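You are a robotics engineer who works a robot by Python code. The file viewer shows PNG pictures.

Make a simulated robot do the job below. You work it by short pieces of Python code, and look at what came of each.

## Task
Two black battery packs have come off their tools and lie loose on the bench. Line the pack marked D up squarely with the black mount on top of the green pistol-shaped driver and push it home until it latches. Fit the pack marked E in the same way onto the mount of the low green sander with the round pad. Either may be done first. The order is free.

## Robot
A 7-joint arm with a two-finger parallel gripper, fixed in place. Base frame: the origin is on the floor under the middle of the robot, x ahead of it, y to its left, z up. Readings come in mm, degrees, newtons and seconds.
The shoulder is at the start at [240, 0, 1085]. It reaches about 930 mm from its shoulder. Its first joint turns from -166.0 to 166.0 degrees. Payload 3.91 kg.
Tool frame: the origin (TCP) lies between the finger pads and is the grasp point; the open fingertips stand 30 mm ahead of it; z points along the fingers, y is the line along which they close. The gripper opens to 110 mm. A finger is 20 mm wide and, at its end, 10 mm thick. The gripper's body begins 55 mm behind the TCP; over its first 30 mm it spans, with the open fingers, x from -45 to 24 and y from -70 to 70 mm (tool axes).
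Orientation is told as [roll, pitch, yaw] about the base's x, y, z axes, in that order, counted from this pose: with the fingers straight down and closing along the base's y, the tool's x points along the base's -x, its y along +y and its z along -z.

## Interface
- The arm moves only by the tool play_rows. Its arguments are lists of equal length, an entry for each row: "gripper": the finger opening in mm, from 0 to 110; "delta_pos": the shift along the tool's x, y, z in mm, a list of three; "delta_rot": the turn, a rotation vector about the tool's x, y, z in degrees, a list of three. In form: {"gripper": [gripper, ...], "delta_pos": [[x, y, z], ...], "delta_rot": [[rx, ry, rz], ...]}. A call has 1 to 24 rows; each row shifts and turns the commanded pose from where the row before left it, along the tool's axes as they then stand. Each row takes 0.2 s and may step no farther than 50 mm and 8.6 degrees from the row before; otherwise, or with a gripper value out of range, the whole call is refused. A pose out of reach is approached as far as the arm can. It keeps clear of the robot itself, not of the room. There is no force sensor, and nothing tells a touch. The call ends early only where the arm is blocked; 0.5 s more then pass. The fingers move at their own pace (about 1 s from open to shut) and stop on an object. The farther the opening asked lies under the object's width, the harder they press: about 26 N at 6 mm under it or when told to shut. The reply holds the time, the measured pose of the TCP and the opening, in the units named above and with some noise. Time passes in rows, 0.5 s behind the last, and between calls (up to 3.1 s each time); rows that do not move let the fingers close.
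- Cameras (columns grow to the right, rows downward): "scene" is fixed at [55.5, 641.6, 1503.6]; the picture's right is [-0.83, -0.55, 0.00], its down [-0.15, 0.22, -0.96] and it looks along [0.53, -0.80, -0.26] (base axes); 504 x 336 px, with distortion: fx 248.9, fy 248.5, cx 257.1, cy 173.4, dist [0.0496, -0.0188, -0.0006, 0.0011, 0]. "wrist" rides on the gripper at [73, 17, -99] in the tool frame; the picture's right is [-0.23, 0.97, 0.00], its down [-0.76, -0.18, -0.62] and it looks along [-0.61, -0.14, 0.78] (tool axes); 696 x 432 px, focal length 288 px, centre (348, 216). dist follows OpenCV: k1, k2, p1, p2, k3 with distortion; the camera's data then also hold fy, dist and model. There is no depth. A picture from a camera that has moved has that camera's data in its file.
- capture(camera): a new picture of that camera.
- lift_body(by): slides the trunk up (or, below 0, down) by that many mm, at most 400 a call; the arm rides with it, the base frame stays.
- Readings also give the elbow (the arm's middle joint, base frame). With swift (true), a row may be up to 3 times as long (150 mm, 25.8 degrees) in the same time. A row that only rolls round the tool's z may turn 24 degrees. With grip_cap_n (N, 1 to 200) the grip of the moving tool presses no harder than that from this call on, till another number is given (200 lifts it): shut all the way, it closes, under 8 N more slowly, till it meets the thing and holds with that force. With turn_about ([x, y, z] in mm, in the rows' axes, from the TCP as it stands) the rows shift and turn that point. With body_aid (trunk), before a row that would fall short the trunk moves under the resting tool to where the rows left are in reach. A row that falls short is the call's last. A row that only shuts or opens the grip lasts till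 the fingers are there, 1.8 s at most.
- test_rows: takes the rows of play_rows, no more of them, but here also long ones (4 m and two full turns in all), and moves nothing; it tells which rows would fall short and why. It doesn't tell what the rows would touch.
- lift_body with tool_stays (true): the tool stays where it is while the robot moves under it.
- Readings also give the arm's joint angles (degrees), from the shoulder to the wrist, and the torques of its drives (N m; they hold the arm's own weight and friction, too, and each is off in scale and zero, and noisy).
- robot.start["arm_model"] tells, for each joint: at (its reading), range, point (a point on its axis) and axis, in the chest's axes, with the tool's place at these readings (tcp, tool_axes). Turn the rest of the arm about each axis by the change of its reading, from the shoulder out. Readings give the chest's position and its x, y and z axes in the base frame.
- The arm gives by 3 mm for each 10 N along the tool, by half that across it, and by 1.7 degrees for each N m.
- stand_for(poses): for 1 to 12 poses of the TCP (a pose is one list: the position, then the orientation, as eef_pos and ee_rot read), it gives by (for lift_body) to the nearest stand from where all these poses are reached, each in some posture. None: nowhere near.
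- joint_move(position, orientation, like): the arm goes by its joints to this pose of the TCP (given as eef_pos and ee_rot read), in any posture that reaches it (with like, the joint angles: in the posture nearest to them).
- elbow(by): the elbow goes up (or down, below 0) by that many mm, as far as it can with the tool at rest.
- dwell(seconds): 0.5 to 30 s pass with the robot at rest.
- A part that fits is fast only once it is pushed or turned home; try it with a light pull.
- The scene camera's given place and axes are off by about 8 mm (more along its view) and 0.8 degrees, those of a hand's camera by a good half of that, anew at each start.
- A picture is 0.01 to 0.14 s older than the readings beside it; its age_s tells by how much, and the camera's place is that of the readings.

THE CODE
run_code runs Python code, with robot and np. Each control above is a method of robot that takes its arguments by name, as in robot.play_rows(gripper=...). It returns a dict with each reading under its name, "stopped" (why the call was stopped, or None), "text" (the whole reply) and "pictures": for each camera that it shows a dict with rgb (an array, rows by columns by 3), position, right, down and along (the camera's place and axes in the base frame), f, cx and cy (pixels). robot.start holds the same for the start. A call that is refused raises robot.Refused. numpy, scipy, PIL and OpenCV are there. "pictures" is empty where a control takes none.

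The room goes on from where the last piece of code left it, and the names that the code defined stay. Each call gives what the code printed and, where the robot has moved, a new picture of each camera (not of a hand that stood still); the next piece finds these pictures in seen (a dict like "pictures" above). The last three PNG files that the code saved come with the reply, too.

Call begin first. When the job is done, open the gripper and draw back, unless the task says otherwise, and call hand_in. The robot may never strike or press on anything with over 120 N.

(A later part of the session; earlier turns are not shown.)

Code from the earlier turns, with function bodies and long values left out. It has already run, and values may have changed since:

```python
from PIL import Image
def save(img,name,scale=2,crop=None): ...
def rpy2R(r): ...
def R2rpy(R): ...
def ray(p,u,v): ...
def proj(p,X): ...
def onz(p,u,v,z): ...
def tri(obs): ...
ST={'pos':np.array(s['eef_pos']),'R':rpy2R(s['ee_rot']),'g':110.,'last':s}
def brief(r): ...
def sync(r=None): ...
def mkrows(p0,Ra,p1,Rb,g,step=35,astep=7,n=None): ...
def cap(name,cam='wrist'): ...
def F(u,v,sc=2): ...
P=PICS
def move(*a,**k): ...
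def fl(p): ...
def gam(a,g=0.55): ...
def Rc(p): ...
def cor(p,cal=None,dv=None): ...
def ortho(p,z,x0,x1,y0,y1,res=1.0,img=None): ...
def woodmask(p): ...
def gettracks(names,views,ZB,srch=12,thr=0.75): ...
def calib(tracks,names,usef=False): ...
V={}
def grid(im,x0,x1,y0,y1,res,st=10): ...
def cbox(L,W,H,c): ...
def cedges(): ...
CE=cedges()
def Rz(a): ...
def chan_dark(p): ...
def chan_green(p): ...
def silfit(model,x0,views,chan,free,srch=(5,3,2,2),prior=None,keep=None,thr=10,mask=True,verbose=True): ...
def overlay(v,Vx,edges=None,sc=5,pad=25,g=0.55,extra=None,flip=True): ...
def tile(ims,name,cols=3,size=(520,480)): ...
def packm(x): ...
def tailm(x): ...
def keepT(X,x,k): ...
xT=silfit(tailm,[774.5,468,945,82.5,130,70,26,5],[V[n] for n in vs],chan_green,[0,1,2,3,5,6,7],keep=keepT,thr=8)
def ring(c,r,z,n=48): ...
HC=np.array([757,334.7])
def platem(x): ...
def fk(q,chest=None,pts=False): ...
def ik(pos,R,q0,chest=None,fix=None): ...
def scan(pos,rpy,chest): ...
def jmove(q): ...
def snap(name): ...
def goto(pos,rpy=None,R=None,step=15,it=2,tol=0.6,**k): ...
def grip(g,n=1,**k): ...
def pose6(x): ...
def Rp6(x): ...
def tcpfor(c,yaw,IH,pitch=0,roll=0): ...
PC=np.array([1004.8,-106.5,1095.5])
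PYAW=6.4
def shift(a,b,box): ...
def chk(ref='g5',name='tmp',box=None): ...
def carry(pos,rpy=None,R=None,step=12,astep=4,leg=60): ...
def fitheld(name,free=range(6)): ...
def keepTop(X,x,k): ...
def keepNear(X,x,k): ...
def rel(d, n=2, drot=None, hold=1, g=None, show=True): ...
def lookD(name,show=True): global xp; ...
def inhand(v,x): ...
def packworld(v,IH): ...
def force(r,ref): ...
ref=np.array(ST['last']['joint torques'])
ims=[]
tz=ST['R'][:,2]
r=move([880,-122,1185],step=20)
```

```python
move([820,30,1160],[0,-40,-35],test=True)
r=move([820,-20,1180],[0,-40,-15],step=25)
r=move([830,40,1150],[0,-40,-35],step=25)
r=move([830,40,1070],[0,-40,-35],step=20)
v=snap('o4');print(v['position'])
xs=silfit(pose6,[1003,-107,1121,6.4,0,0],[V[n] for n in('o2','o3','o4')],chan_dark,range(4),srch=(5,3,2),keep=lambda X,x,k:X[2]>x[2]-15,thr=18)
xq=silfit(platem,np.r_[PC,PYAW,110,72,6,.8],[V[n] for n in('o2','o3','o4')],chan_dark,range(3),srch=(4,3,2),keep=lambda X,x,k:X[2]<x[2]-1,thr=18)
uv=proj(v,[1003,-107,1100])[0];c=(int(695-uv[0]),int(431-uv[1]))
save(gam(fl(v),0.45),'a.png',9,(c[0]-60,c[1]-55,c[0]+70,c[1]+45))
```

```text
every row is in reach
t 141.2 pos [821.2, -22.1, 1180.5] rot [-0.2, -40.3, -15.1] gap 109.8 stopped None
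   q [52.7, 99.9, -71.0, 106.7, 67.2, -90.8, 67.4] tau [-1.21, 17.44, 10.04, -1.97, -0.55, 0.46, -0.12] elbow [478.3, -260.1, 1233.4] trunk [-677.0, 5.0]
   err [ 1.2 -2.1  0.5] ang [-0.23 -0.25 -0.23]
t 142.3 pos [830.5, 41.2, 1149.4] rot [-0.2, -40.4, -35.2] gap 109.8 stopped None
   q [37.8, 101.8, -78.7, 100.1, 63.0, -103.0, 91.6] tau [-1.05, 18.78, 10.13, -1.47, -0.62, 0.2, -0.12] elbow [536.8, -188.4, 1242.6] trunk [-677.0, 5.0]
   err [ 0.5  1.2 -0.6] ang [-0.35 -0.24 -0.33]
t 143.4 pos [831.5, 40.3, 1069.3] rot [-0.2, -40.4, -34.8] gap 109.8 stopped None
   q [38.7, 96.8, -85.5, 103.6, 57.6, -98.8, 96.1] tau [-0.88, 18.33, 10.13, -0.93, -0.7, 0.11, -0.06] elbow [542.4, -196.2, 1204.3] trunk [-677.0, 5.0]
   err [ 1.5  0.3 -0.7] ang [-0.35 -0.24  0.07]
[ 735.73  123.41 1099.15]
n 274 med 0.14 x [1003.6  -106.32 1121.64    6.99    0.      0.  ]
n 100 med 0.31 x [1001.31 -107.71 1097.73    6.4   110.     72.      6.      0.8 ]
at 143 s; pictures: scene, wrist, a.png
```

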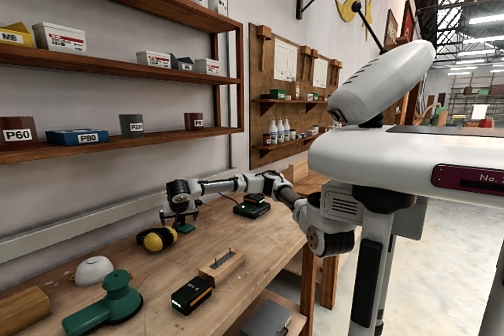

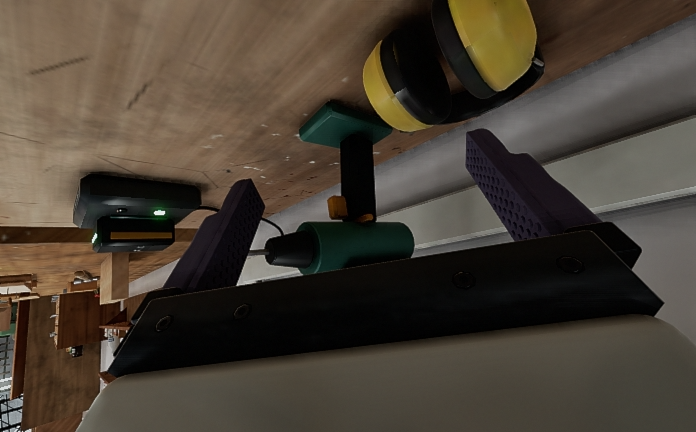

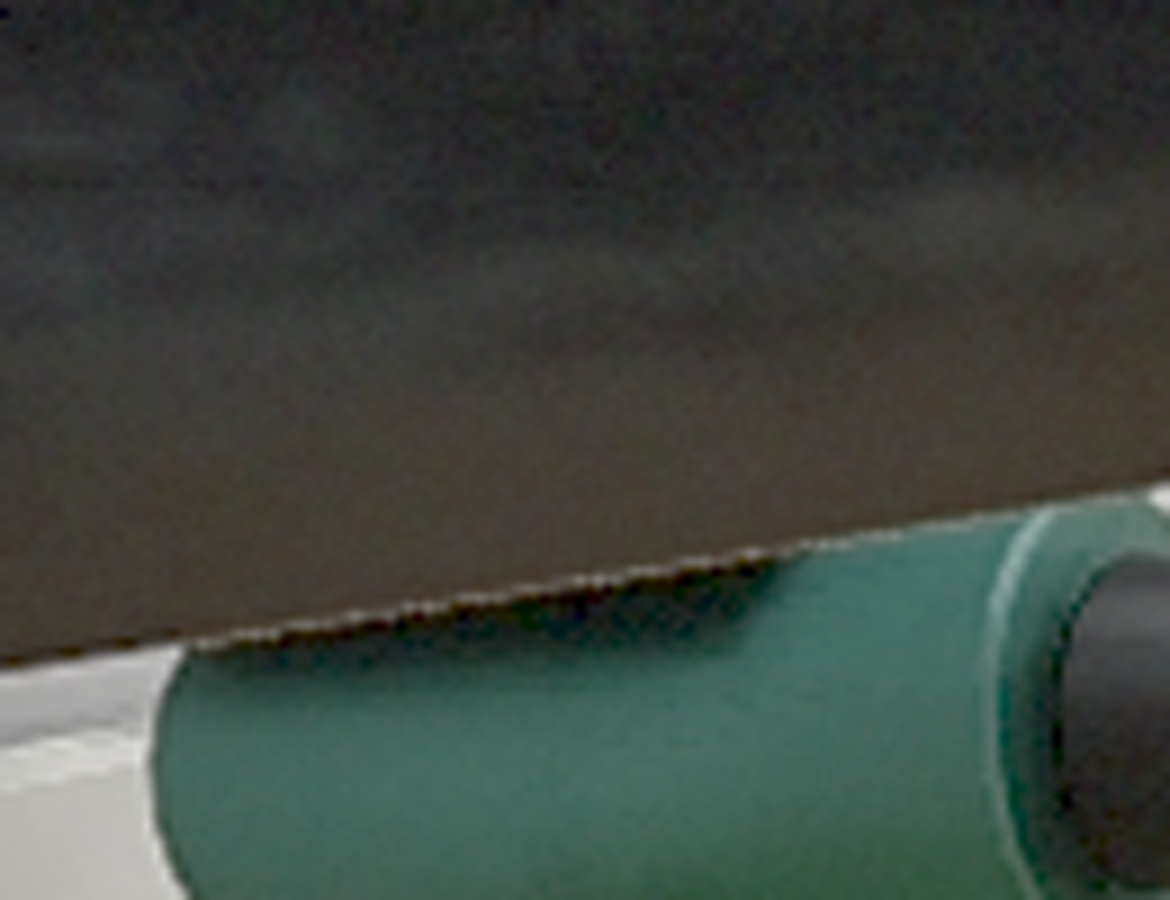

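```python
move([880,0,1110],[0,-60,-38],test=True)
r=move([880,0,1110],[0,-60,-38],step=15,astep=5)
v=snap('o5');print(v['position'])
uv=proj(v,[1003,-107,1100])[0];c=(int(695-uv[0]),int(431-uv[1]))
save(gam(fl(v),0.45),'a.png',8,(c[0]-75,c[1]-70,c[0]+85,c[1]+45))
```

```text
every row is in reach
t 145.1 pos [879.8, 1.7, 1110.2] rot [0.0, -60.2, -38.0] gap 109.8 stopped None
   q [38.1, 100.8, -92.0, 100.5, 40.9, -96.4, 98.2] tau [-0.8, 19.27, 9.98, -1.72, -0.98, 0.04, -0.06] elbow [540.2, -189.5, 1231.8] trunk [-677.0, 5.0]
   err [-0.2  1.7  0.2] ang [-0.12 -0.16 -0.  ]
[ 787.8    90.82 1096.05]
at 145 s; pictures: scene, wrist, a.png
```

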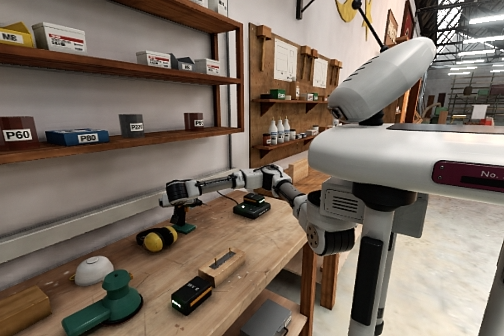

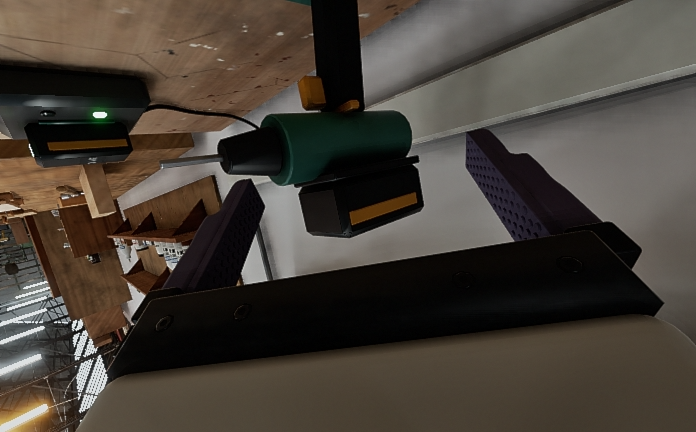

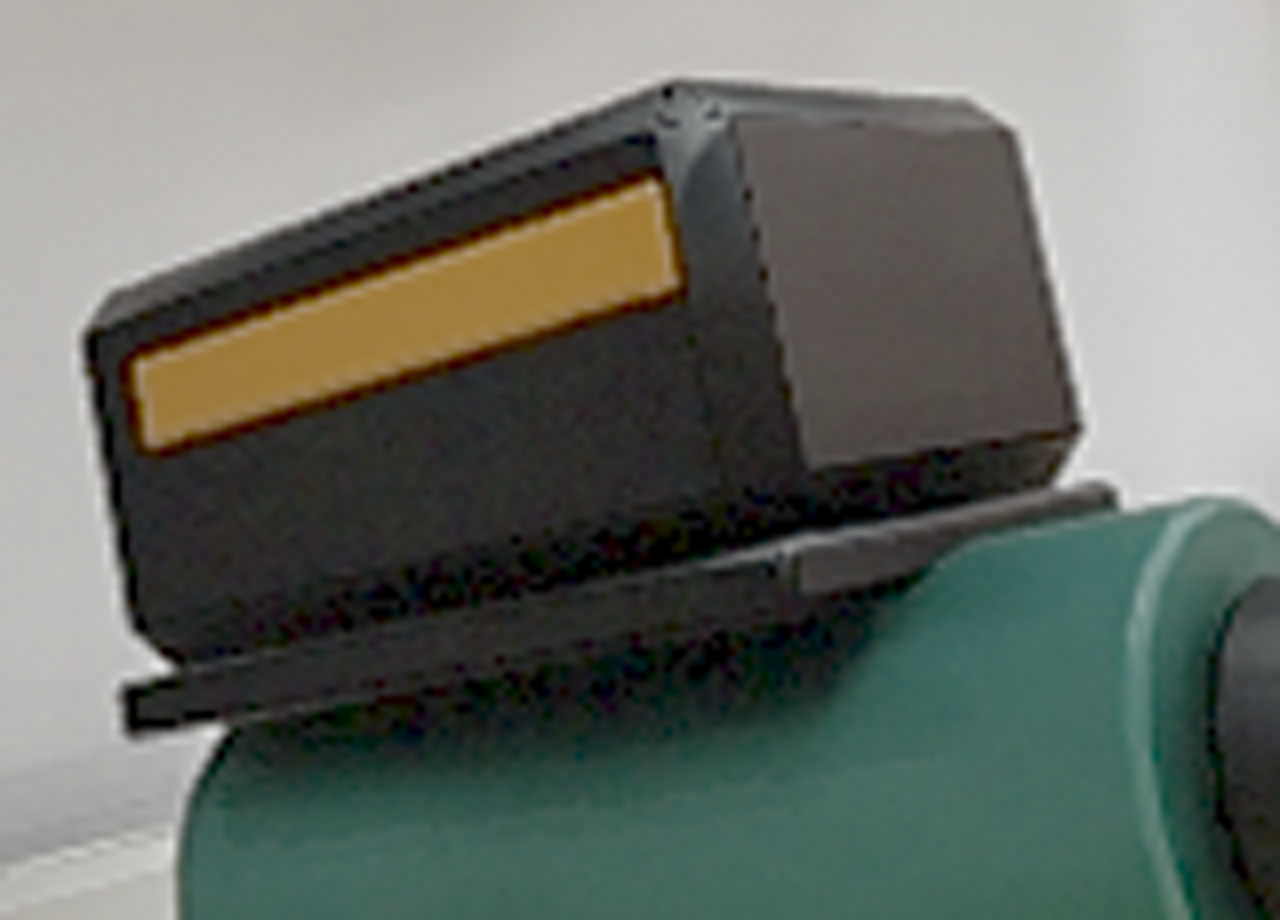

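```python
r=move([760,70,1150],[0,-40,-20],step=25)
move([600,190,1080],[0,0,90],test=True)
r=move([650,150,1120],[0,-15,40],step=25)
r=move([600,200,1050],[0,0,90],step=25)
snap('e5')
move([600,185,936],[0,0,90],test=True)
move([769,428,981],[0,0,82.7],test=True)
xE2=silfit(pose6,[599.6,193.3,924.8,89.9,0,0],[V['e5']],chan_dark,[0,1,2,3],srch=(5,3,2))
tile([overlay(V['e5'],pose6(xE2),CE,sc=4)],'a.png',1,(900,800))
```

```text
t 146.8 pos [762.0, 70.2, 1149.8] rot [-0.1, -40.1, -19.9] gap 109.8 stopped None
   q [44.1, 102.0, -74.5, 116.6, 67.2, -99.6, 88.6] tau [-1.69, 16.08, 9.16, -2.42, -0.68, 0.09, -0.15] elbow [517.7, -222.1, 1243.6] trunk [-677.0, 5.0]
   err [ 2.   0.2 -0.2] ang [-0.11 -0.07  0.04]
every row is in reach
t 149.3 pos [649.1, 151.0, 1120.5] rot [0.0, -14.8, 40.0] gap 109.8 stopped None
   q [41.7, 93.7, -66.8, 120.6, 95.5, -96.7, 39.9] tau [-1.33, 15.09, 9.17, -1.97, -0.08, 0.25, -0.11] elbow [529.0, -216.5, 1198.7] trunk [-677.0, 5.0]
   err [-0.9  1.   0.5] ang [-0.13  0.15  0.  ]
t 151.2 pos [600.4, 200.5, 1048.7] rot [0.4, -0.1, 89.9] gap 109.8 stopped None
   q [31.0, 94.3, -77.5, 119.7, 100.4, -98.5, 0.0] tau [-1.17, 15.54, 9.33, -1.58, 0.05, 0.04, -0.06] elbow [567.6, -155.7, 1194.8] trunk [-677.0, 5.0]
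   err [ 0.4  0.5 -1.3] ang [ 0.1  0.4 -0.1]
every row is in reach
every row is in reach
n 234 med 0.17 x [598.18 193.26 923.05  89.86   0.     0.  ]
at 151 s; pictures: scene, wrist, a.png
```

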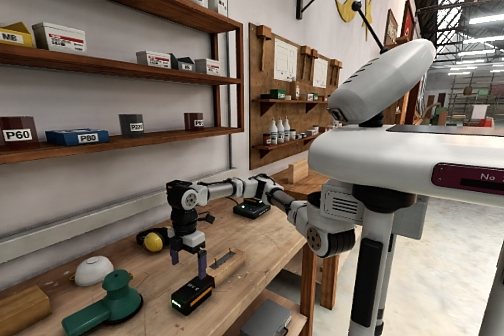

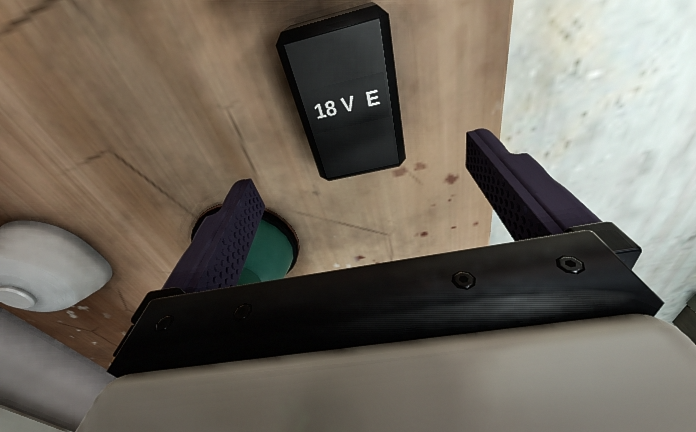

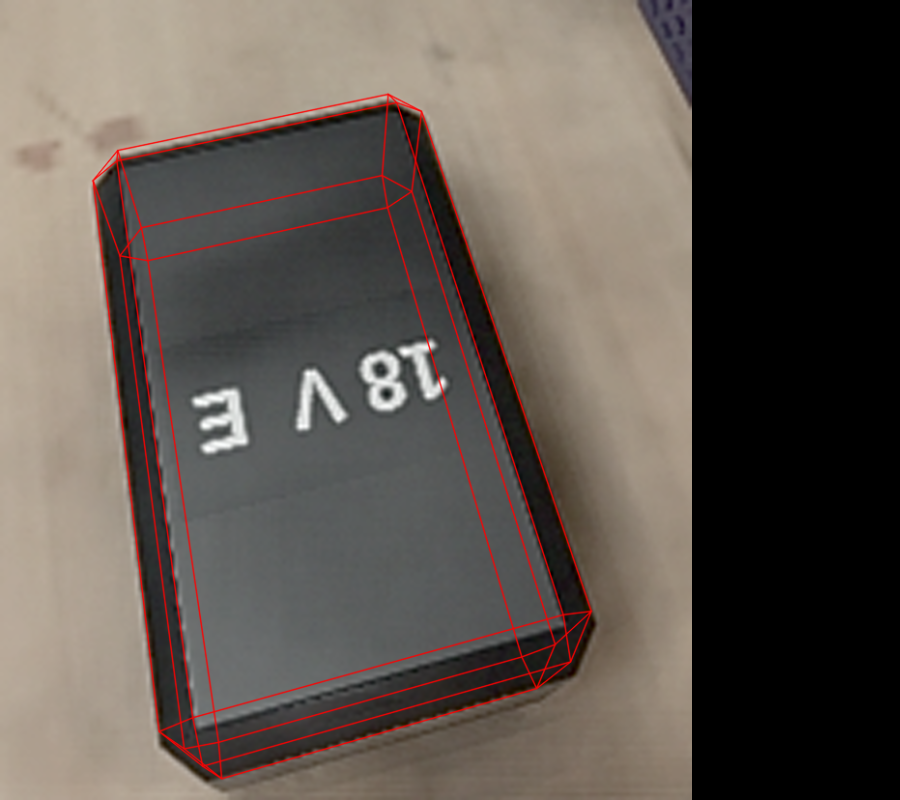

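```python
xE2=silfit(pose6,[598.2,191.3,923.5,89.9,0,0],[V['e5']],chan_dark,[0,1,2,3],srch=(3,2,2))
r=move([599,187,990],[0,0,90],step=20)
r=goto([599,186,936],[0,0,90],step=10,it=1)
snap('f0')
r=grip(80);r=grip(40,4)
snap('f1')
xf=silfit(pose6,[599,192.5,924.8,90,0,0],[V['f1']],chan_dark,[0,1,2,3],srch=(10,6,3,2),thr=18)
tile([overlay(V['f1'],pose6(xf),CE,sc=3,pad=40)],'a.png',1,(1000,900))
```

```text
n 230 med 0.08 x [598.15 191.14 923.56  89.85   0.     0.  ]
t 152.4 pos [599.0, 187.2, 988.2] rot [0.3, -0.1, 89.7] gap 109.8 stopped None
   q [33.8, 89.4, -84.8, 122.7, 92.8, -94.6, -0.8] tau [-1.85, 15.42, 9.31, -0.69, -0.04, 0.11, -0.11] elbow [559.4, -170.1, 1162.9] trunk [-677.0, 5.0]
   err [ 0.   0.2 -1.8] ang [ 0.1  0.3 -0.3]
t 155.0 pos [600.2, 185.1, 935.6] rot [-0.3, -0.1, 90.3] gap 109.8 stopped None
   q [34.4, 85.2, -92.1, 123.1, 84.5, -90.9, -1.6] tau [-1.3, 15.3, 9.13, 0.3, -0.05, 0.13, -0.08] elbow [556.5, -174.3, 1137.3] trunk [-685.0, -3.0]
t 156.0 pos [600.3, 185.1, 935.6] rot [-0.3, -0.1, 90.3] gap 79.9 stopped None
   q [34.4, 85.2, -92.1, 123.1, 84.5, -90.8, -1.6] tau [-1.17, 15.49, 9.24, 0.48, -0.02, 0.09, -0.08] elbow [556.5, -174.3, 1137.3] trunk [-685.0, -3.0]
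t 157.4 pos [600.3, 185.0, 935.6] rot [-0.3, 0.0, 90.3] gap 72.0 stopped None
   q [34.4, 85.2, -92.2, 123.1, 84.5, -90.9, -1.6] tau [-0.65, 15.24, 9.53, 0.87, -0.15, 0.43, -0.14] elbow [556.5, -174.3, 1137.3] trunk [-685.0, -3.0]
n 201 med 0.12 x [599.07 192.92 925.31  89.81   0.     0.  ]
at 157 s; pictures: scene, wrist, a.png
```

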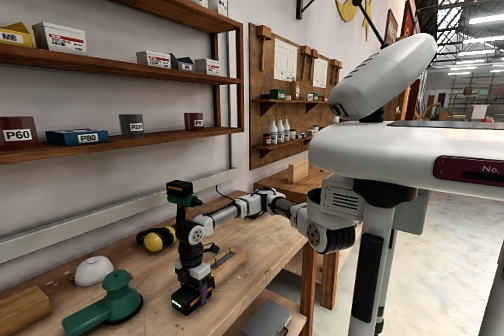

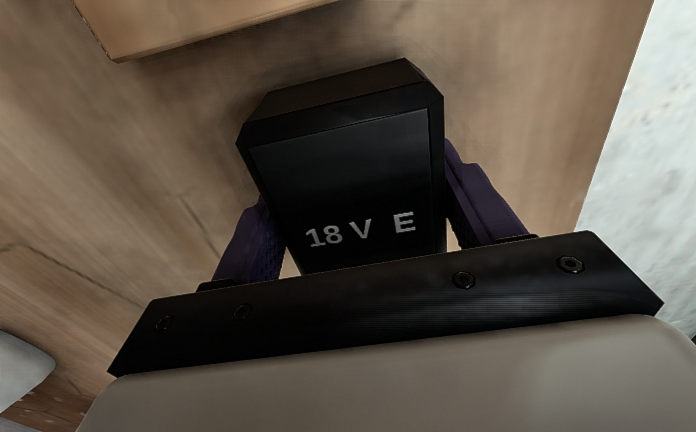

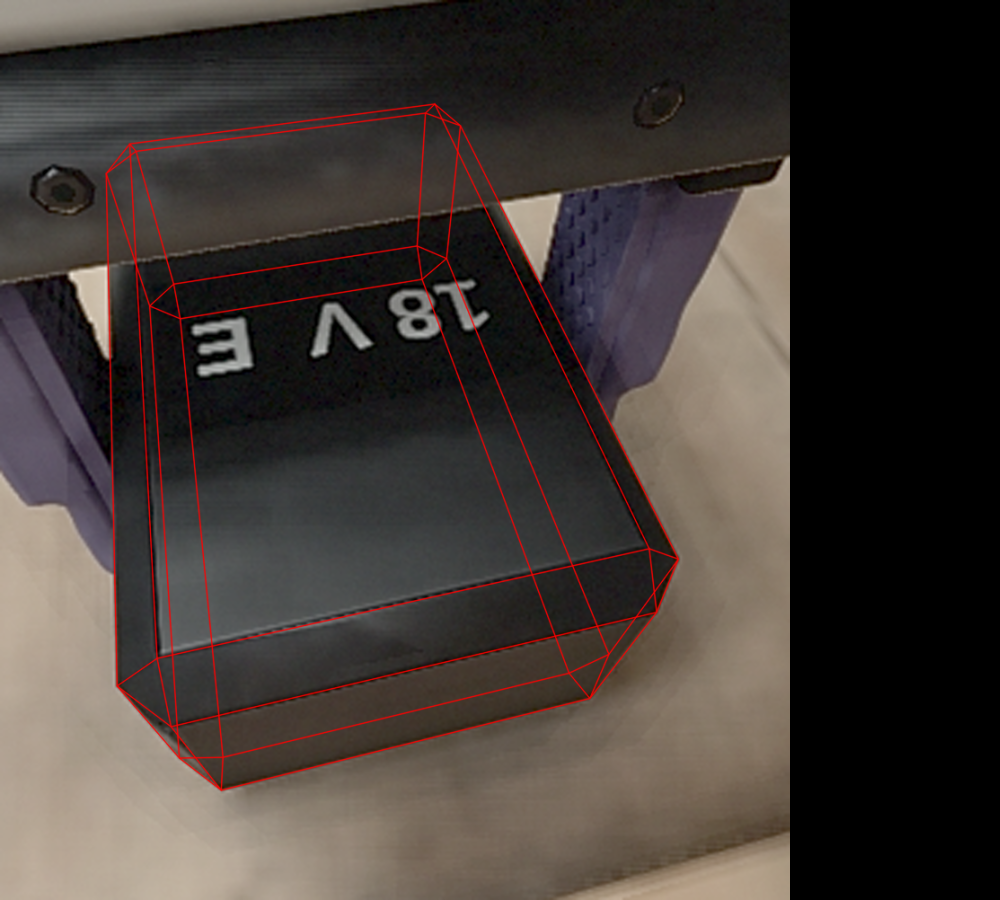

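```python
IH=inhand(V['f1'],xf)
IHt=(V['f1']['R'].T@(xf[:3]-V['f1']['eef']),V['f1']['R'].T@Rp6(xf));print(IHt[0])
LB=(300,208,420,252)
sync()
r=move(ST['pos']+[0,3,12],step=4,hold=1);chk('f1')
carry([600,230,962]);chk('f1')
TY=82.7;us=Rz(TY)[:,0];ws=Rz(TY)[:,1];H3=np.r_[HC,945.]
p_,R_=tcpfor(H3+us*112+[0,0,24.8+20],TY,IHt);print(p_,R2rpy(R_))
carry([625,440,965],R=R_);chk('f1')
carry([650,440,p_[2]]);chk('f1','f2')
carry(p_);chk('f1','f3')
def lookE(name,new=True):
    v=snap(name) if new else V[name];x0=packworld(v,IH)
    ex=[(tailm(xT),None),(ring(HC,39,997),None),(ring(HC,47,945),None),(ring(HC,4,1019.7),None),(ring(HC,62,902),None)]
    d=x0[:3]-H3;print('   pack s,w,gap',d@us,d@ws,d[2]-24.8,'ypr',x0[3:])
    return overlay(v,pose6(x0),CE,sc=2,pad=300,g=0.6,extra=ex)
Image.fromarray(lookE('f2',False)).save('a.png');Image.fromarray(lookE('f3',False)).save('b.png')
```

```text
[-7.93  1.24 10.28]
t 158.7 pos [600.8, 188.8, 946.5] rot [-0.3, 0.0, 90.3] gap 72.0 stopped None
   q [33.8, 85.9, -90.6, 123.1, 85.9, -91.9, -1.1] tau [-1.39, 16.8, 11.1, 0.55, -0.05, 0.1, -0.07] elbow [556.0, -171.7, 1142.7] trunk [-685.0, -3.0]
   err [ 0.5  0.8 -1.1] ang [0. 0. 0.]
   label shift [-0.01 -0.03  0.98] gap 72.0
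t 160.6 pos [598.7, 230.5, 961.0] rot [-0.3, 0.0, 90.3] gap 72.0 stopped None
   q [26.7, 86.3, -88.4, 119.1, 87.2, -93.3, 1.9] tau [-1.49, 17.32, 11.27, 0.16, 0.04, 0.07, -0.1] elbow [576.5, -130.6, 1145.6] trunk [-677.0, 5.0]
   label shift [ 0.   -0.02  0.99] gap 72.0
[ 771.47  437.78 1000.09] [-0.3   0.   83.19]
t 166.2 pos [625.3, 440.3, 961.6] rot [0.0, 0.2, 83.4] gap 72.0 stopped None
   q [-7.4, 85.4, -85.1, 83.4, 84.7, -94.5, 7.1] tau [-1.85, 22.92, 11.85, 0.92, -0.08, 0.22, -0.05] elbow [587.1, 83.1, 1144.0] trunk [-677.0, 5.0]
   label shift [ 0.02 -0.01  0.98] gap 72.0
t 167.4 pos [648.6, 439.3, 997.5] rot [0.0, 0.2, 83.4] gap 72.0 stopped None
   q [-8.1, 87.8, -82.4, 78.8, 86.2, -97.2, 3.1] tau [-0.93, 23.68, 11.49, 0.7, -0.06, 0.22, -0.05] elbow [592.3, 85.8, 1161.8] trunk [-677.0, 5.0]
   label shift [ 0.02 -0.02  0.98] gap 72.0
t 171.2 pos [770.8, 436.9, 995.9] rot [0.0, 0.2, 83.4] gap 72.0 stopped None
   q [-16.1, 88.9, -80.9, 47.5, 82.8, -96.0, -20.2] tau [-1.7, 28.35, 8.24, 0.5, -0.1, 0.22, -0.14] elbow [576.4, 131.9, 1169.8] trunk [-677.0, 5.0]
   label shift [0.04 0.01 0.98] gap 72.0
   pack s,w,gap 97.1785171984249 121.95012165311859 17.403865836879117 ypr [82.97  0.03  0.21]
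   pack s,w,gap 110.39611240102742 2.1573512984422836 16.089882228290843 ypr [82.96 -0.02  0.17]
at 171 s; pictures: scene, wrist, a.png, b.png
```

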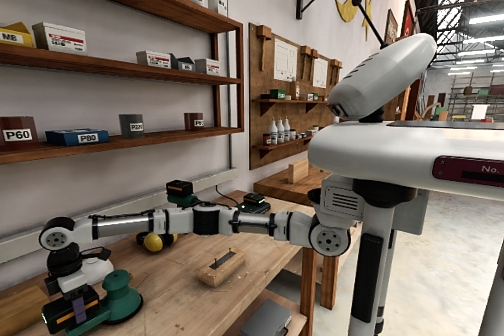

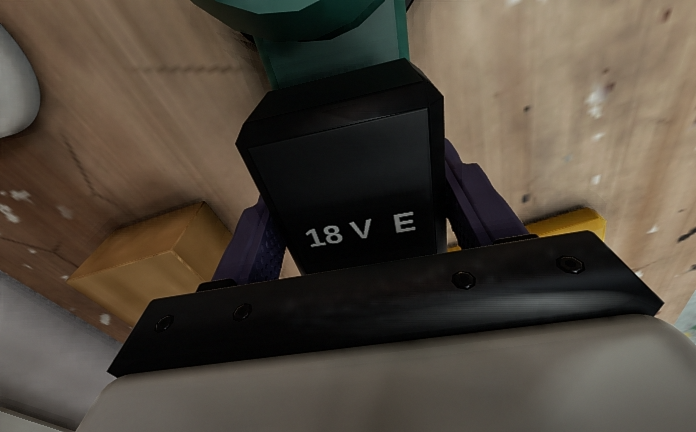

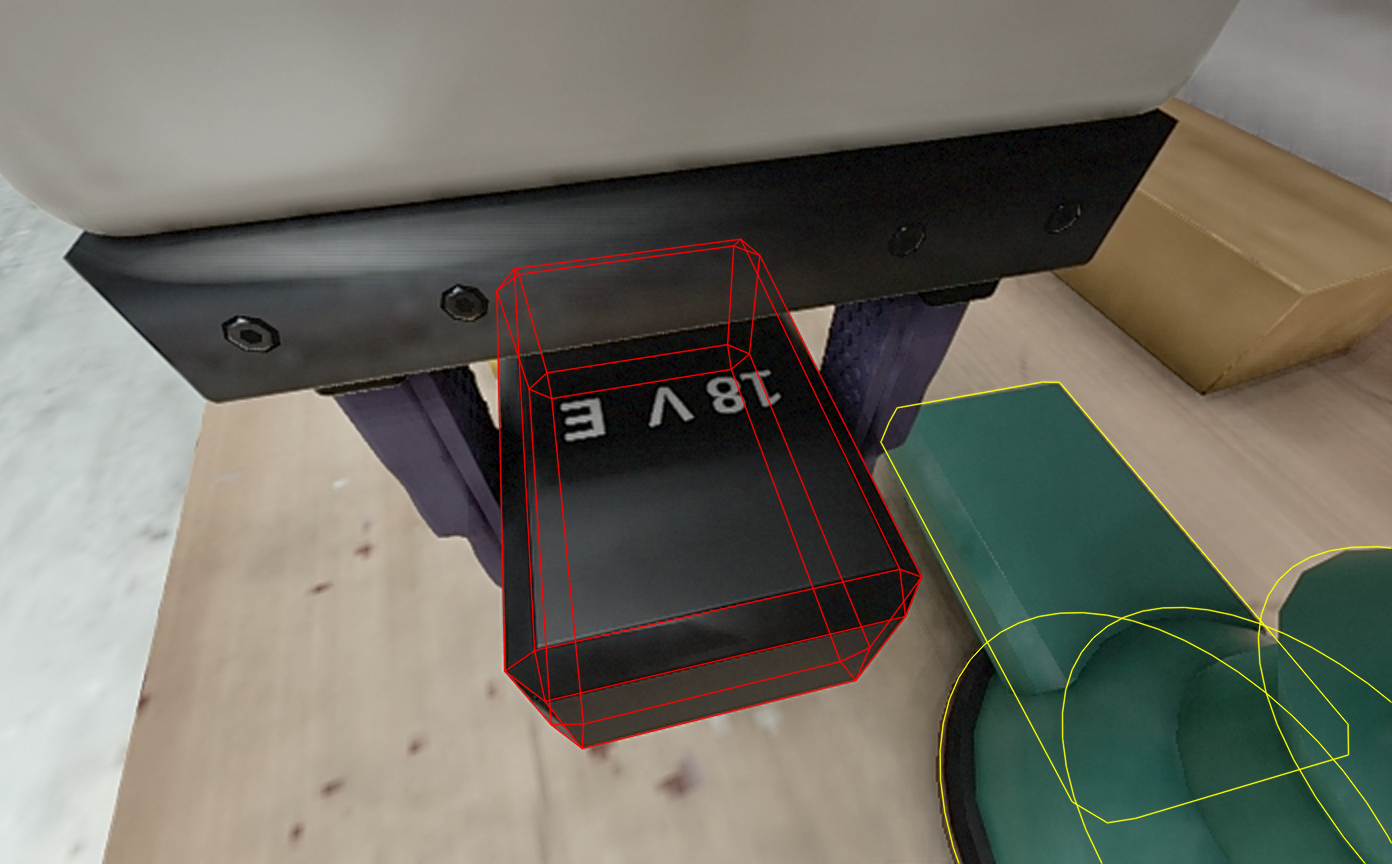

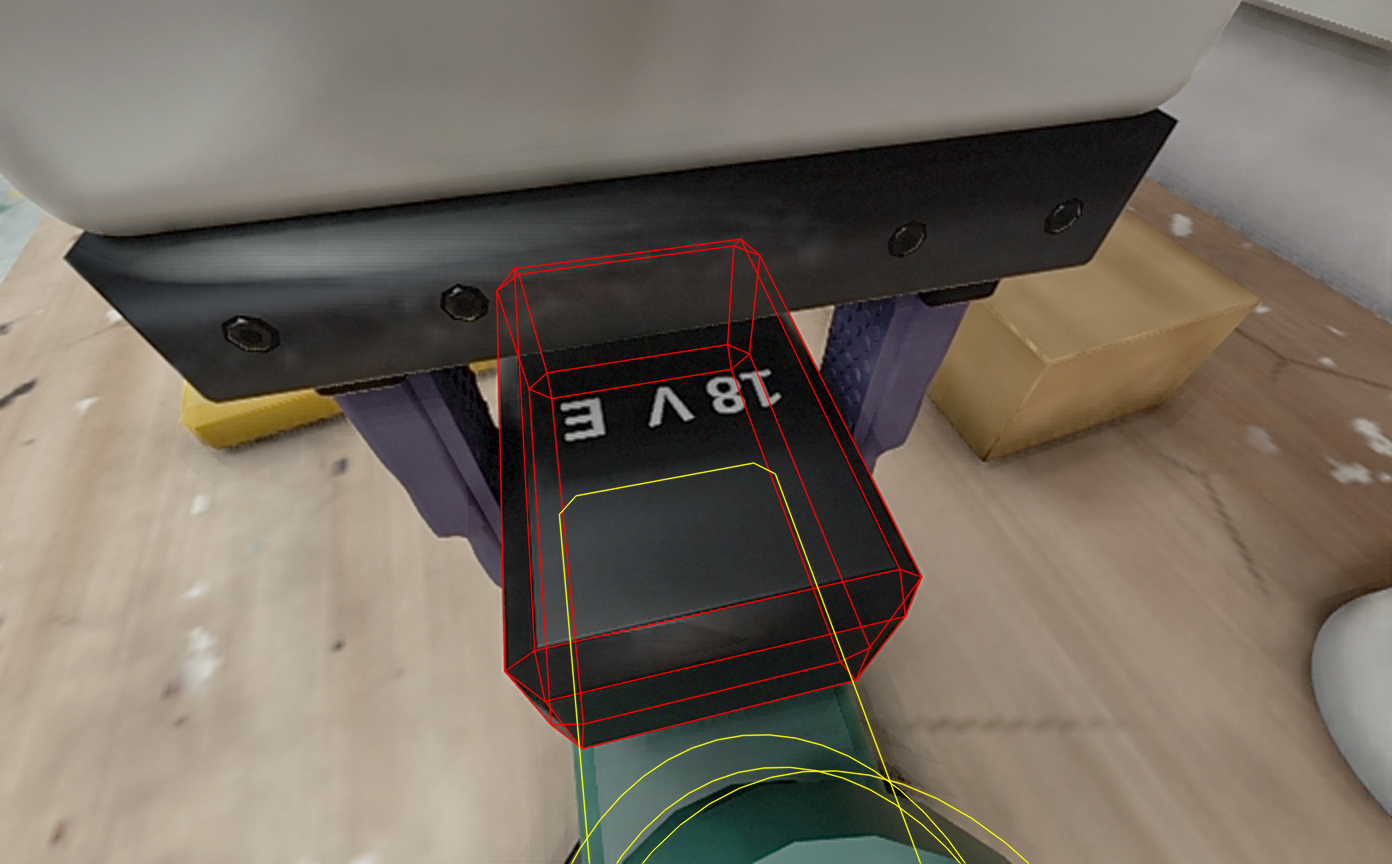

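```python
def tailw(x):
    z=xT.copy();z[:3]+=ws*x[0];z[4]=135;return tailm(z)
def sidefit(name,lo=36,hi=60):
    v=V[name];x0=packworld(v,IH)
    z=silfit(tailw,[1.5],[v],chan_green,[0],srch=(7,4,2),keep=lambda X,x,k:lo<(X-H3)@us<hi,thr=6)
    print('   side offset of pack from tail',(x0[:3]-H3)@ws-z[0]);return z[0]
sidefit('f3',48,64)
sync()
r=rel(-us*8+[0,0,-10],n=4)
im=lookE('f4');Image.fromarray(im).save('a.png');ref=np.array(r['joint torques'])
save(gam(fl(P['f4']),0.5),'b.png',5,(240,310,500,432))
```

```text
n 23 med 0.71 x [1.94]
   side offset of pack from tail 0.2157425954427603
cmd [769.78 428.96 985.9 ] meas [770.9, 428.8, 987.4] [0.0, 0.2, 83.4] gap 72.0 tau [-1.72, 26.98, 8.54, 0.56, -0.1, 0.2, -0.15] 
   pack s,w,gap 102.2530672867791 0.8401265085039522 6.47542389185271 ypr [82.92 -0.01  0.15]
at 173 s; pictures: scene, wrist, a.png, b.png
```

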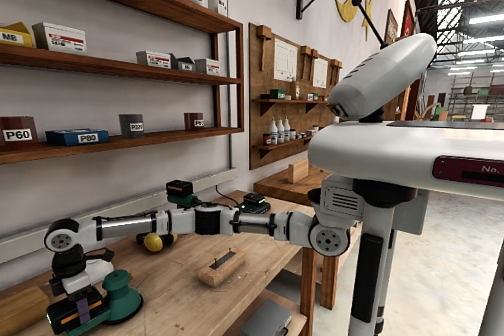

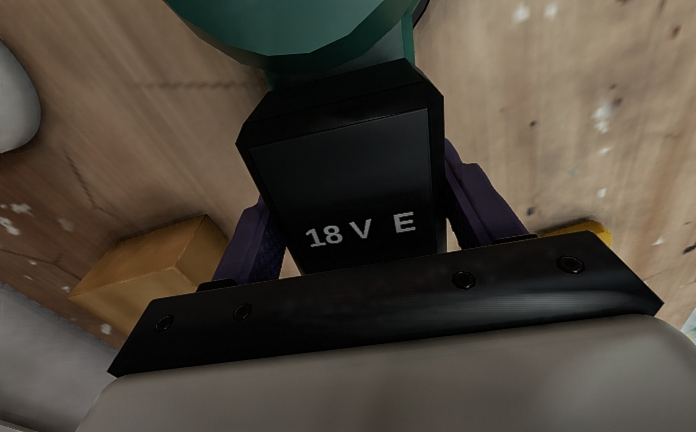

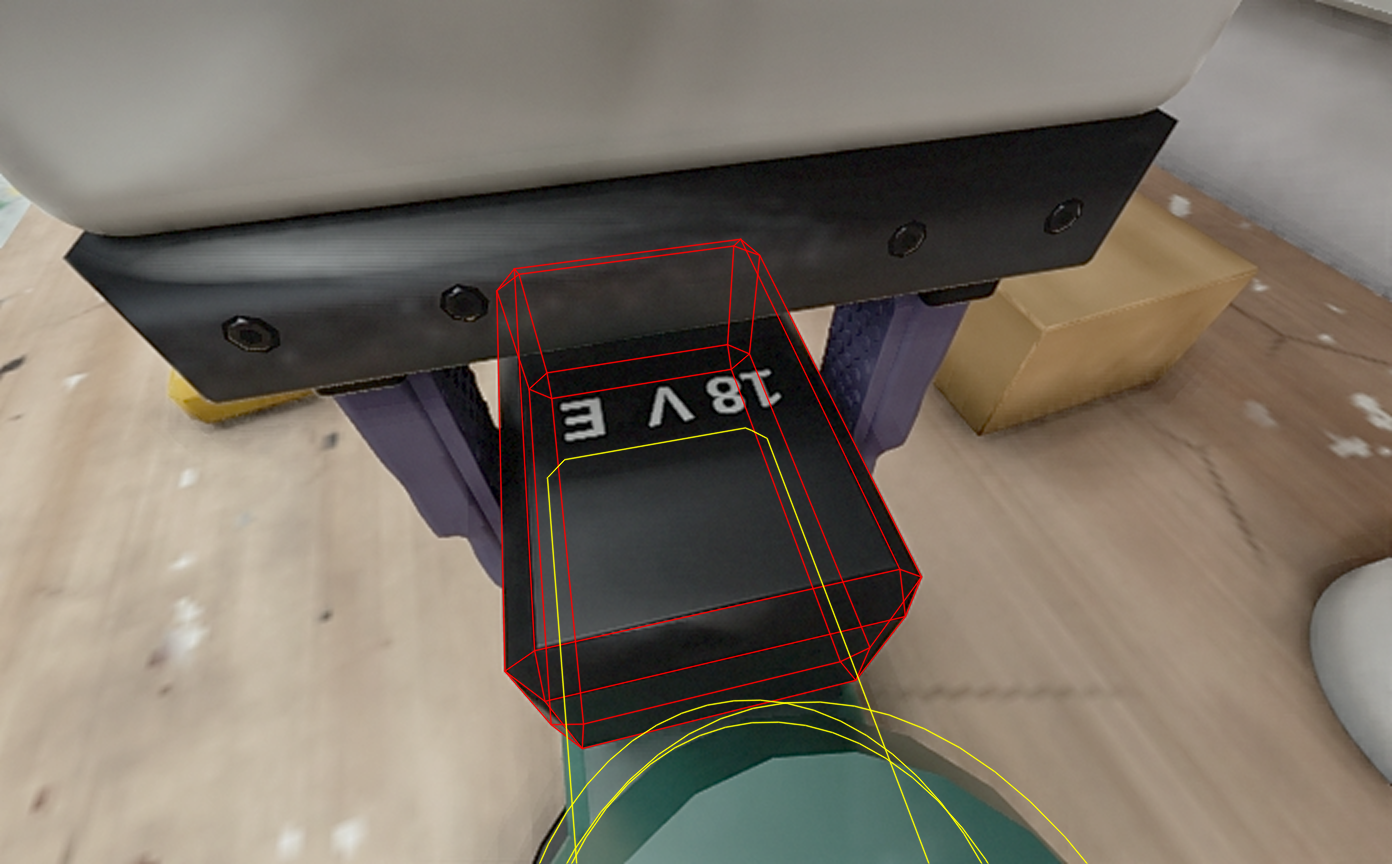

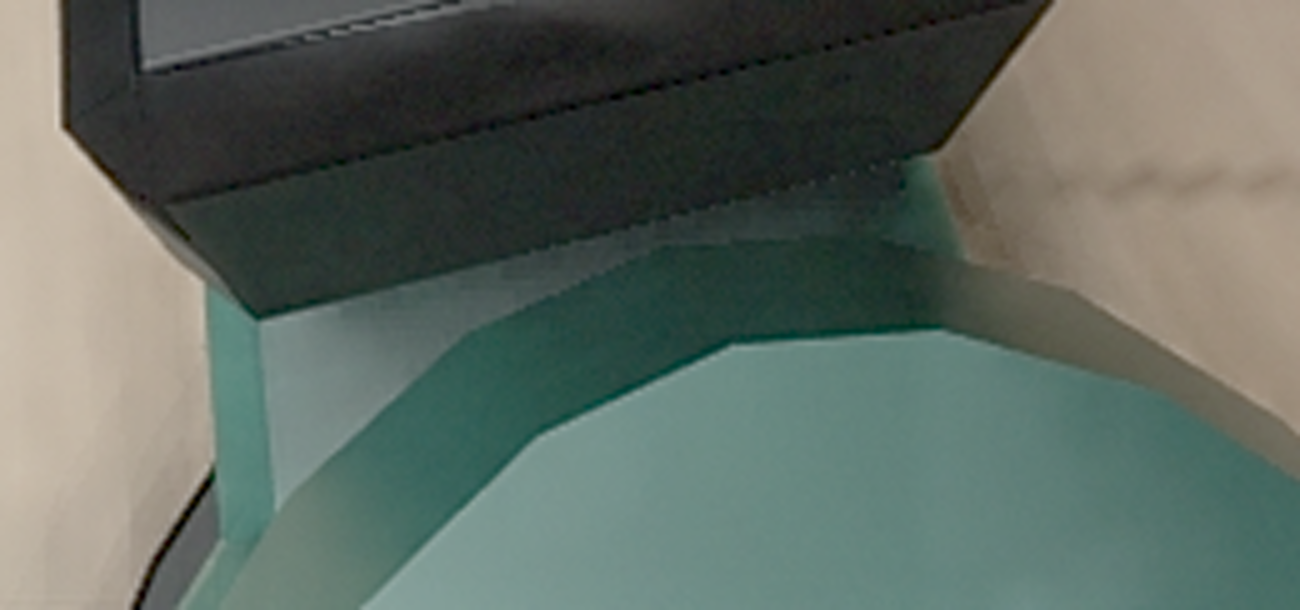

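```python
def headedge(name):
    # image row of the head's top rim at a few columns (bright/dark edge)
    a=P[name]['rgb'].astype(float)[...,1];out=[]
    for c in (250,275,300):
        pr=a[15:85,c-2:c+3].mean(1);g=pr[:-2]-pr[2:];m=int(np.argmax(g));w=np.maximum(g[max(0,m-2):m+3],0);out.append(16+(w*np.arange(max(0,m-2),max(0,m-2)+len(w))).sum()/w.sum())
    return np.array(out)
def stepE(d,name,n=1):
    r=rel(d,n=n);Fz=force(r,ref);lookE(name);print('   F',Fz,'head rim',headedge(name),'label',shift(P['f4'],P[name],LB)[:2]);return r,Fz
print(headedge('f4'))
r,Fz=stepE(ws*0.8+[0,0,-2],'m0')
for k in range(9):
    r,Fz=stepE([0,0,-2],'m%d'%(k+1))
    if Fz[2]>14: break
save(gam(fl(P['m%d'%(k+1)]),0.6),'a.png',2)
sc=cap('sc3','scene');save(gam(sc['rgb'],0.7),'b.png',8,(35,240,165,336))
```

```text
[50.56 54.87 53.11]
cmd [768.99 429.07 983.9 ] meas [769.2, 430.0, 985.5] [0.0, 0.2, 83.4] gap 72.0 tau [-1.15, 27.55, 8.84, 1.2, -0.03, 0.09, -0.08] 
   pack s,w,gap 102.32145051544212 1.5979123871630598 4.993441378907345 ypr [82.77  0.04  0.22]
   F [ 0.66  0.4  -1.34] head rim [59.26 59.96 58.04] label [-0.  0.]
cmd [768.99 429.07 981.9 ] meas [768.2, 428.7, 983.2] [0.0, 0.2, 83.4] gap 72.0 tau [-1.34, 27.59, 8.67, 1.13, -0.08, 0.17, -0.08] 
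   pack s,w,gap 102.53600585949582 -0.15579042536600898 2.71562590238268 ypr [82.83  0.17  0.23]
   F [ 0.32  0.1  -1.06] head rim [56.16 57.04 55.35] label [0.01 0.  ]
cmd [768.99 429.07 979.9 ] meas [770.1, 431.1, 980.3] [0.0, 0.2, 83.4] gap 72.0 tau [-0.83, 27.79, 8.64, 1.35, -0.04, 0.21, -0.04] 
   pack s,w,gap 104.063981627295 0.5976228284972809 -1.0556935228794835 ypr [82.88  0.01  0.2 ]
   F [ 0.28  0.04 -1.3 ] head rim [56.82 56.74 54.88] label [0.01 0.  ]
cmd [768.99 429.07 977.9 ] meas [770.3, 431.1, 980.1] [-0.1, 0.1, 83.4] gap 72.0 tau [-1.77, 25.83, 7.56, 0.77, -0.01, -0.04, -0.1] 
   pack s,w,gap 103.52472889417811 -0.4863325688364775 0.8182774111583733 ypr [82.94  0.05  0.09]
   F [1.05 0.8  1.93] head rim [56.94 57.07 55.32] label [0. 0.]
cmd [768.99 429.07 975.9 ] meas [769.2, 429.7, 980.5] [-0.2, 0.1, 83.4] gap 72.0 tau [-0.43, 22.47, 6.4, 0.85, 0.11, -0.09, -0.02] 
   pack s,w,gap 102.88490741769344 1.2585171968668247 1.2064113662895117 ypr [82.99  0.06  0.06]
   F [1.32 1.24 6.65] head rim [59.45 59.03 56.97] label [0.01 0.01]
cmd [768.99 429.07 973.9 ] meas [769.4, 429.7, 980.5] [-0.2, 0.1, 83.4] gap 72.0 tau [-0.49, 20.43, 5.07, 0.19, -0.12, -0.32, -0.05] 
   pack s,w,gap 102.8650782944219 1.1455581478368224 1.2082350007173766 ypr [82.9   0.06  0.07]
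   F [ 1.1   2.42 10.22] head rim [59.52 59.14 57.06] label [0.01 0.01]
cmd [768.99 429.07 971.9 ] meas [769.2, 429.7, 980.5] [-0.2, 0.1, 83.4] gap 72.0 tau [-1.35, 18.16, 4.45, 0.43, 0.17, 0.0, -0.05] 
   pack s,w,gap 102.83370080066821 1.2393286807875306 1.1720610387474828 ypr [82.98  0.09  0.06]
   F [ 1.47  0.57 13.78] head rim [59.6  59.2  57.07] label [0.01 0.01]
cmd [768.99 429.07 969.9 ] meas [769.2, 429.7, 980.5] [-0.2, 0.1, 83.5] gap 72.0 tau [-1.1, 15.91, 3.13, -0.34, -0.04, -0.25, -0.04] 
   pack s,w,gap 102.8551020127961 1.3076118280543774 1.1778177215905536 ypr [83.    0.08  0.08]
   F [ 1.19  1.93 17.55] head rim [59.72 59.35 57.13] label [0.02 0.02]
at 177 s; pictures: scene, wrist, a.png, b.png
```

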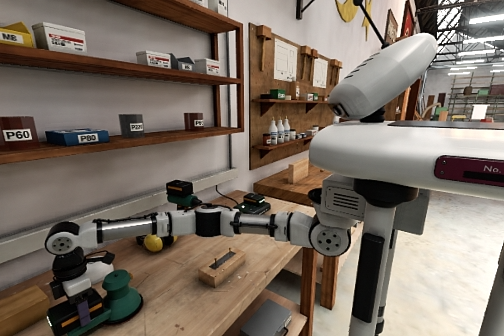

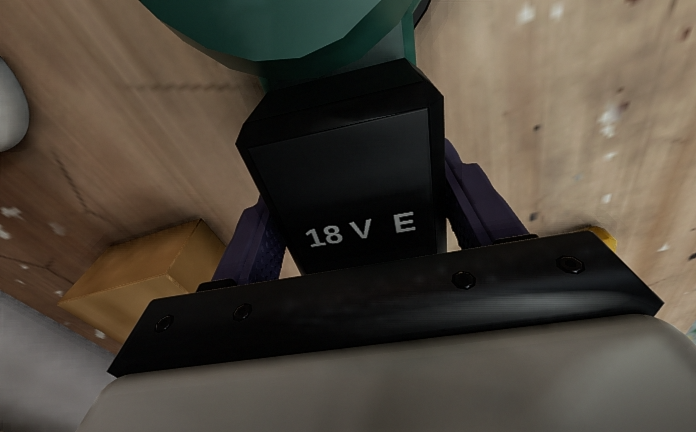

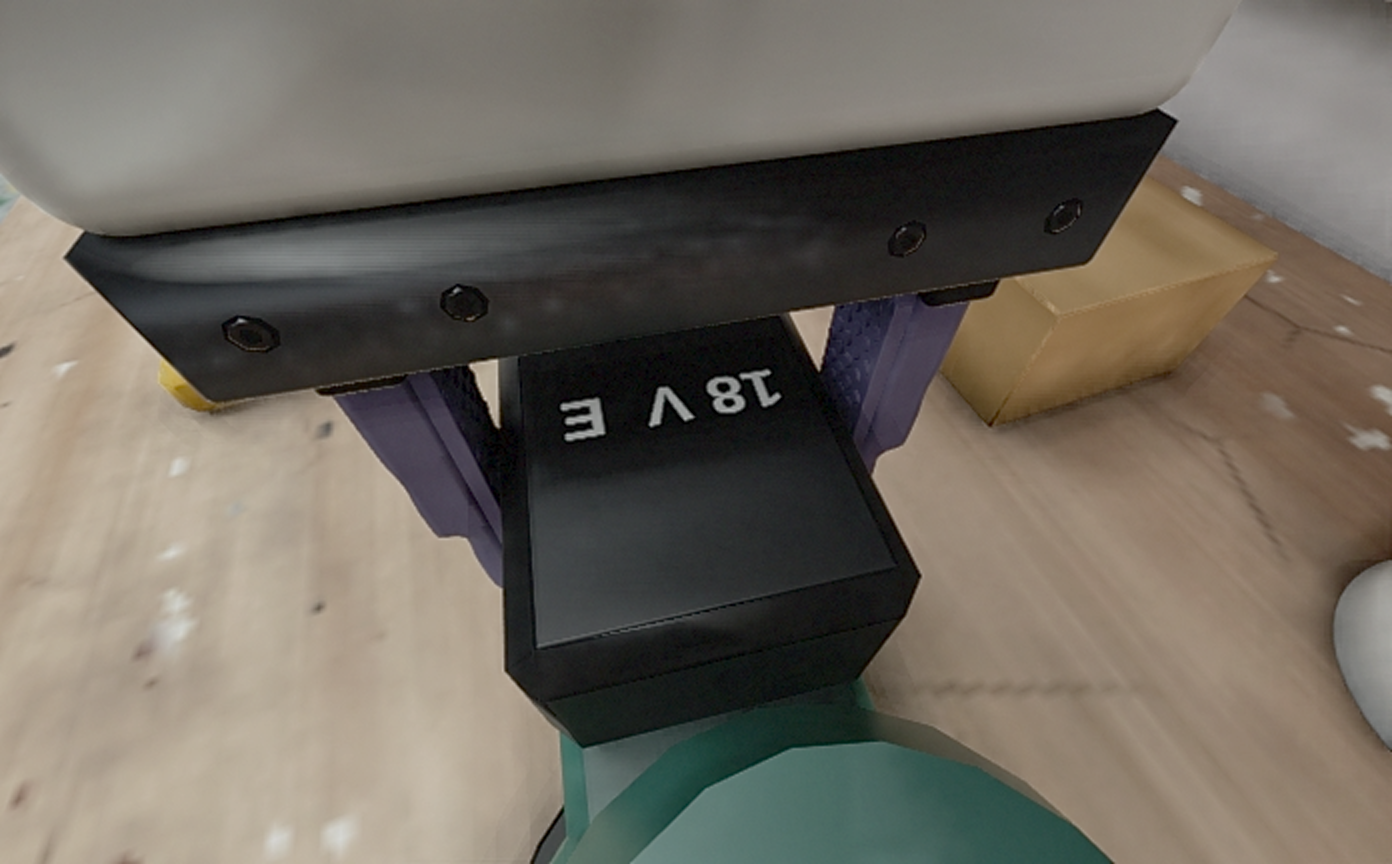

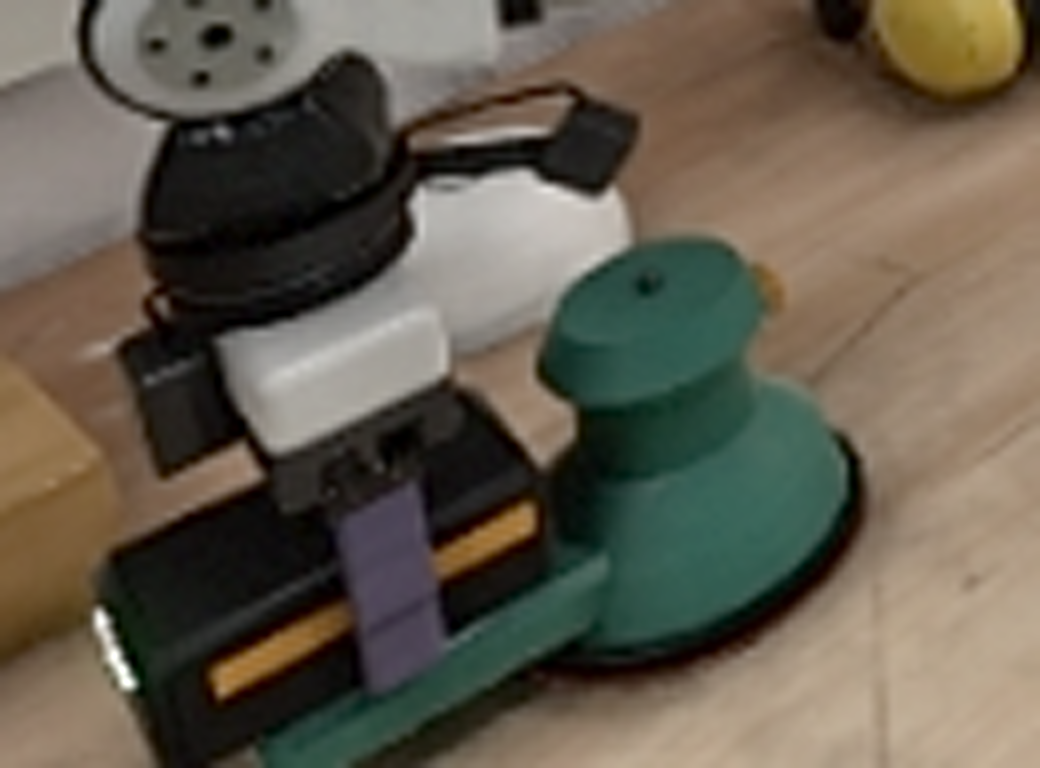

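```python
for k in range(2):
    r,Fz=stepE([0,0,-2],'n%d'%k)
    if abs(shift(P['f4'],P['n%d'%k],LB)[1])>0.6: break
r,Fz=stepE([0,0,979.9-ST['pos'][2]],'n3',n=4)
for k in range(3):
    r,Fz=stepE([0,0,2],'n%d'%(k+4))
tile([gam(fl(P[n]),0.5)[250:,200:560] for n in('n3','n6')],'a.png',1,(1200,600))
```

```text
cmd [768.99 429.07 967.9 ] meas [769.1, 429.8, 980.4] [-0.2, 0.2, 83.4] gap 72.0 tau [-1.14, 13.82, 2.19, -0.21, 0.03, -0.46, 0.2] 
   pack s,w,gap 102.86328812729074 1.3941612194118258 1.1247629533198271 ypr [82.98  0.12  0.08]
   F [ 2.15  2.62 20.51] head rim [59.95 59.56 57.32] label [0.06 0.05]
cmd [768.99 429.07 965.9 ] meas [769.2, 429.8, 980.4] [-0.2, 0.2, 83.4] gap 72.0 tau [-0.8, 12.45, 1.54, -0.06, 0.09, -0.29, 0.12] 
   pack s,w,gap 102.93012465709975 1.3830795991979514 1.104765027260168 ypr [82.93  0.13  0.1 ]
   F [ 1.93  1.98 22.86] head rim [60.12 59.65 57.45] label [0.07 0.08]
cmd [768.99 429.07 979.9 ] meas [770.0, 429.7, 979.8] [-0.2, 0.1, 83.0] gap 72.0 tau [-1.65, 28.12, 8.7, 0.81, -0.11, -0.01, -0.14] 
   pack s,w,gap 101.13650471977786 0.024430658145856373 0.09120140081649808 ypr [82.51  0.06  0.13]
   F [ 0.6   0.82 -1.78] head rim [60.95 60.91 58.95] label [0.08 0.07]
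cmd [768.99 429.07 981.9 ] meas [770.2, 430.3, 983.7] [-0.2, 0.2, 83.0] gap 72.0 tau [-1.61, 28.2, 8.93, 1.03, 0.04, 0.07, -0.11] 
   pack s,w,gap 103.00330147166329 0.8621951903221731 2.5396438805211794 ypr [82.57  0.1   0.14]
   F [ 0.88  0.35 -2.08] head rim [56.21 57.5  55.61] label [0.08 0.07]
cmd [768.99 429.07 983.9 ] meas [769.4, 430.2, 984.8] [-0.2, 0.2, 83.0] gap 72.0 tau [-1.26, 27.61, 8.71, 1.13, 0.01, 0.15, -0.07] 
   pack s,w,gap 101.3440592249459 0.6118149262895481 3.85794906800545 ypr [82.5   0.01  0.13]
   F [ 0.57  0.14 -1.16] head rim [53.26 55.06 53.23] label [0.07 0.07]
cmd [768.99 429.07 985.9 ] meas [770.2, 429.4, 987.3] [-0.2, 0.2, 83.0] gap 72.0 tau [-1.52, 27.81, 8.92, 0.87, 0.04, 0.07, -0.14] 
   pack s,w,gap 101.76920261960821 1.0890312927582297 6.9110129874238275 ypr [82.63 -0.01  0.04]
   F [ 0.78  0.41 -1.59] head rim [54.43 56.93 55.1 ] label [0.07 0.07]
at 181 s; pictures: scene, wrist, a.png
```

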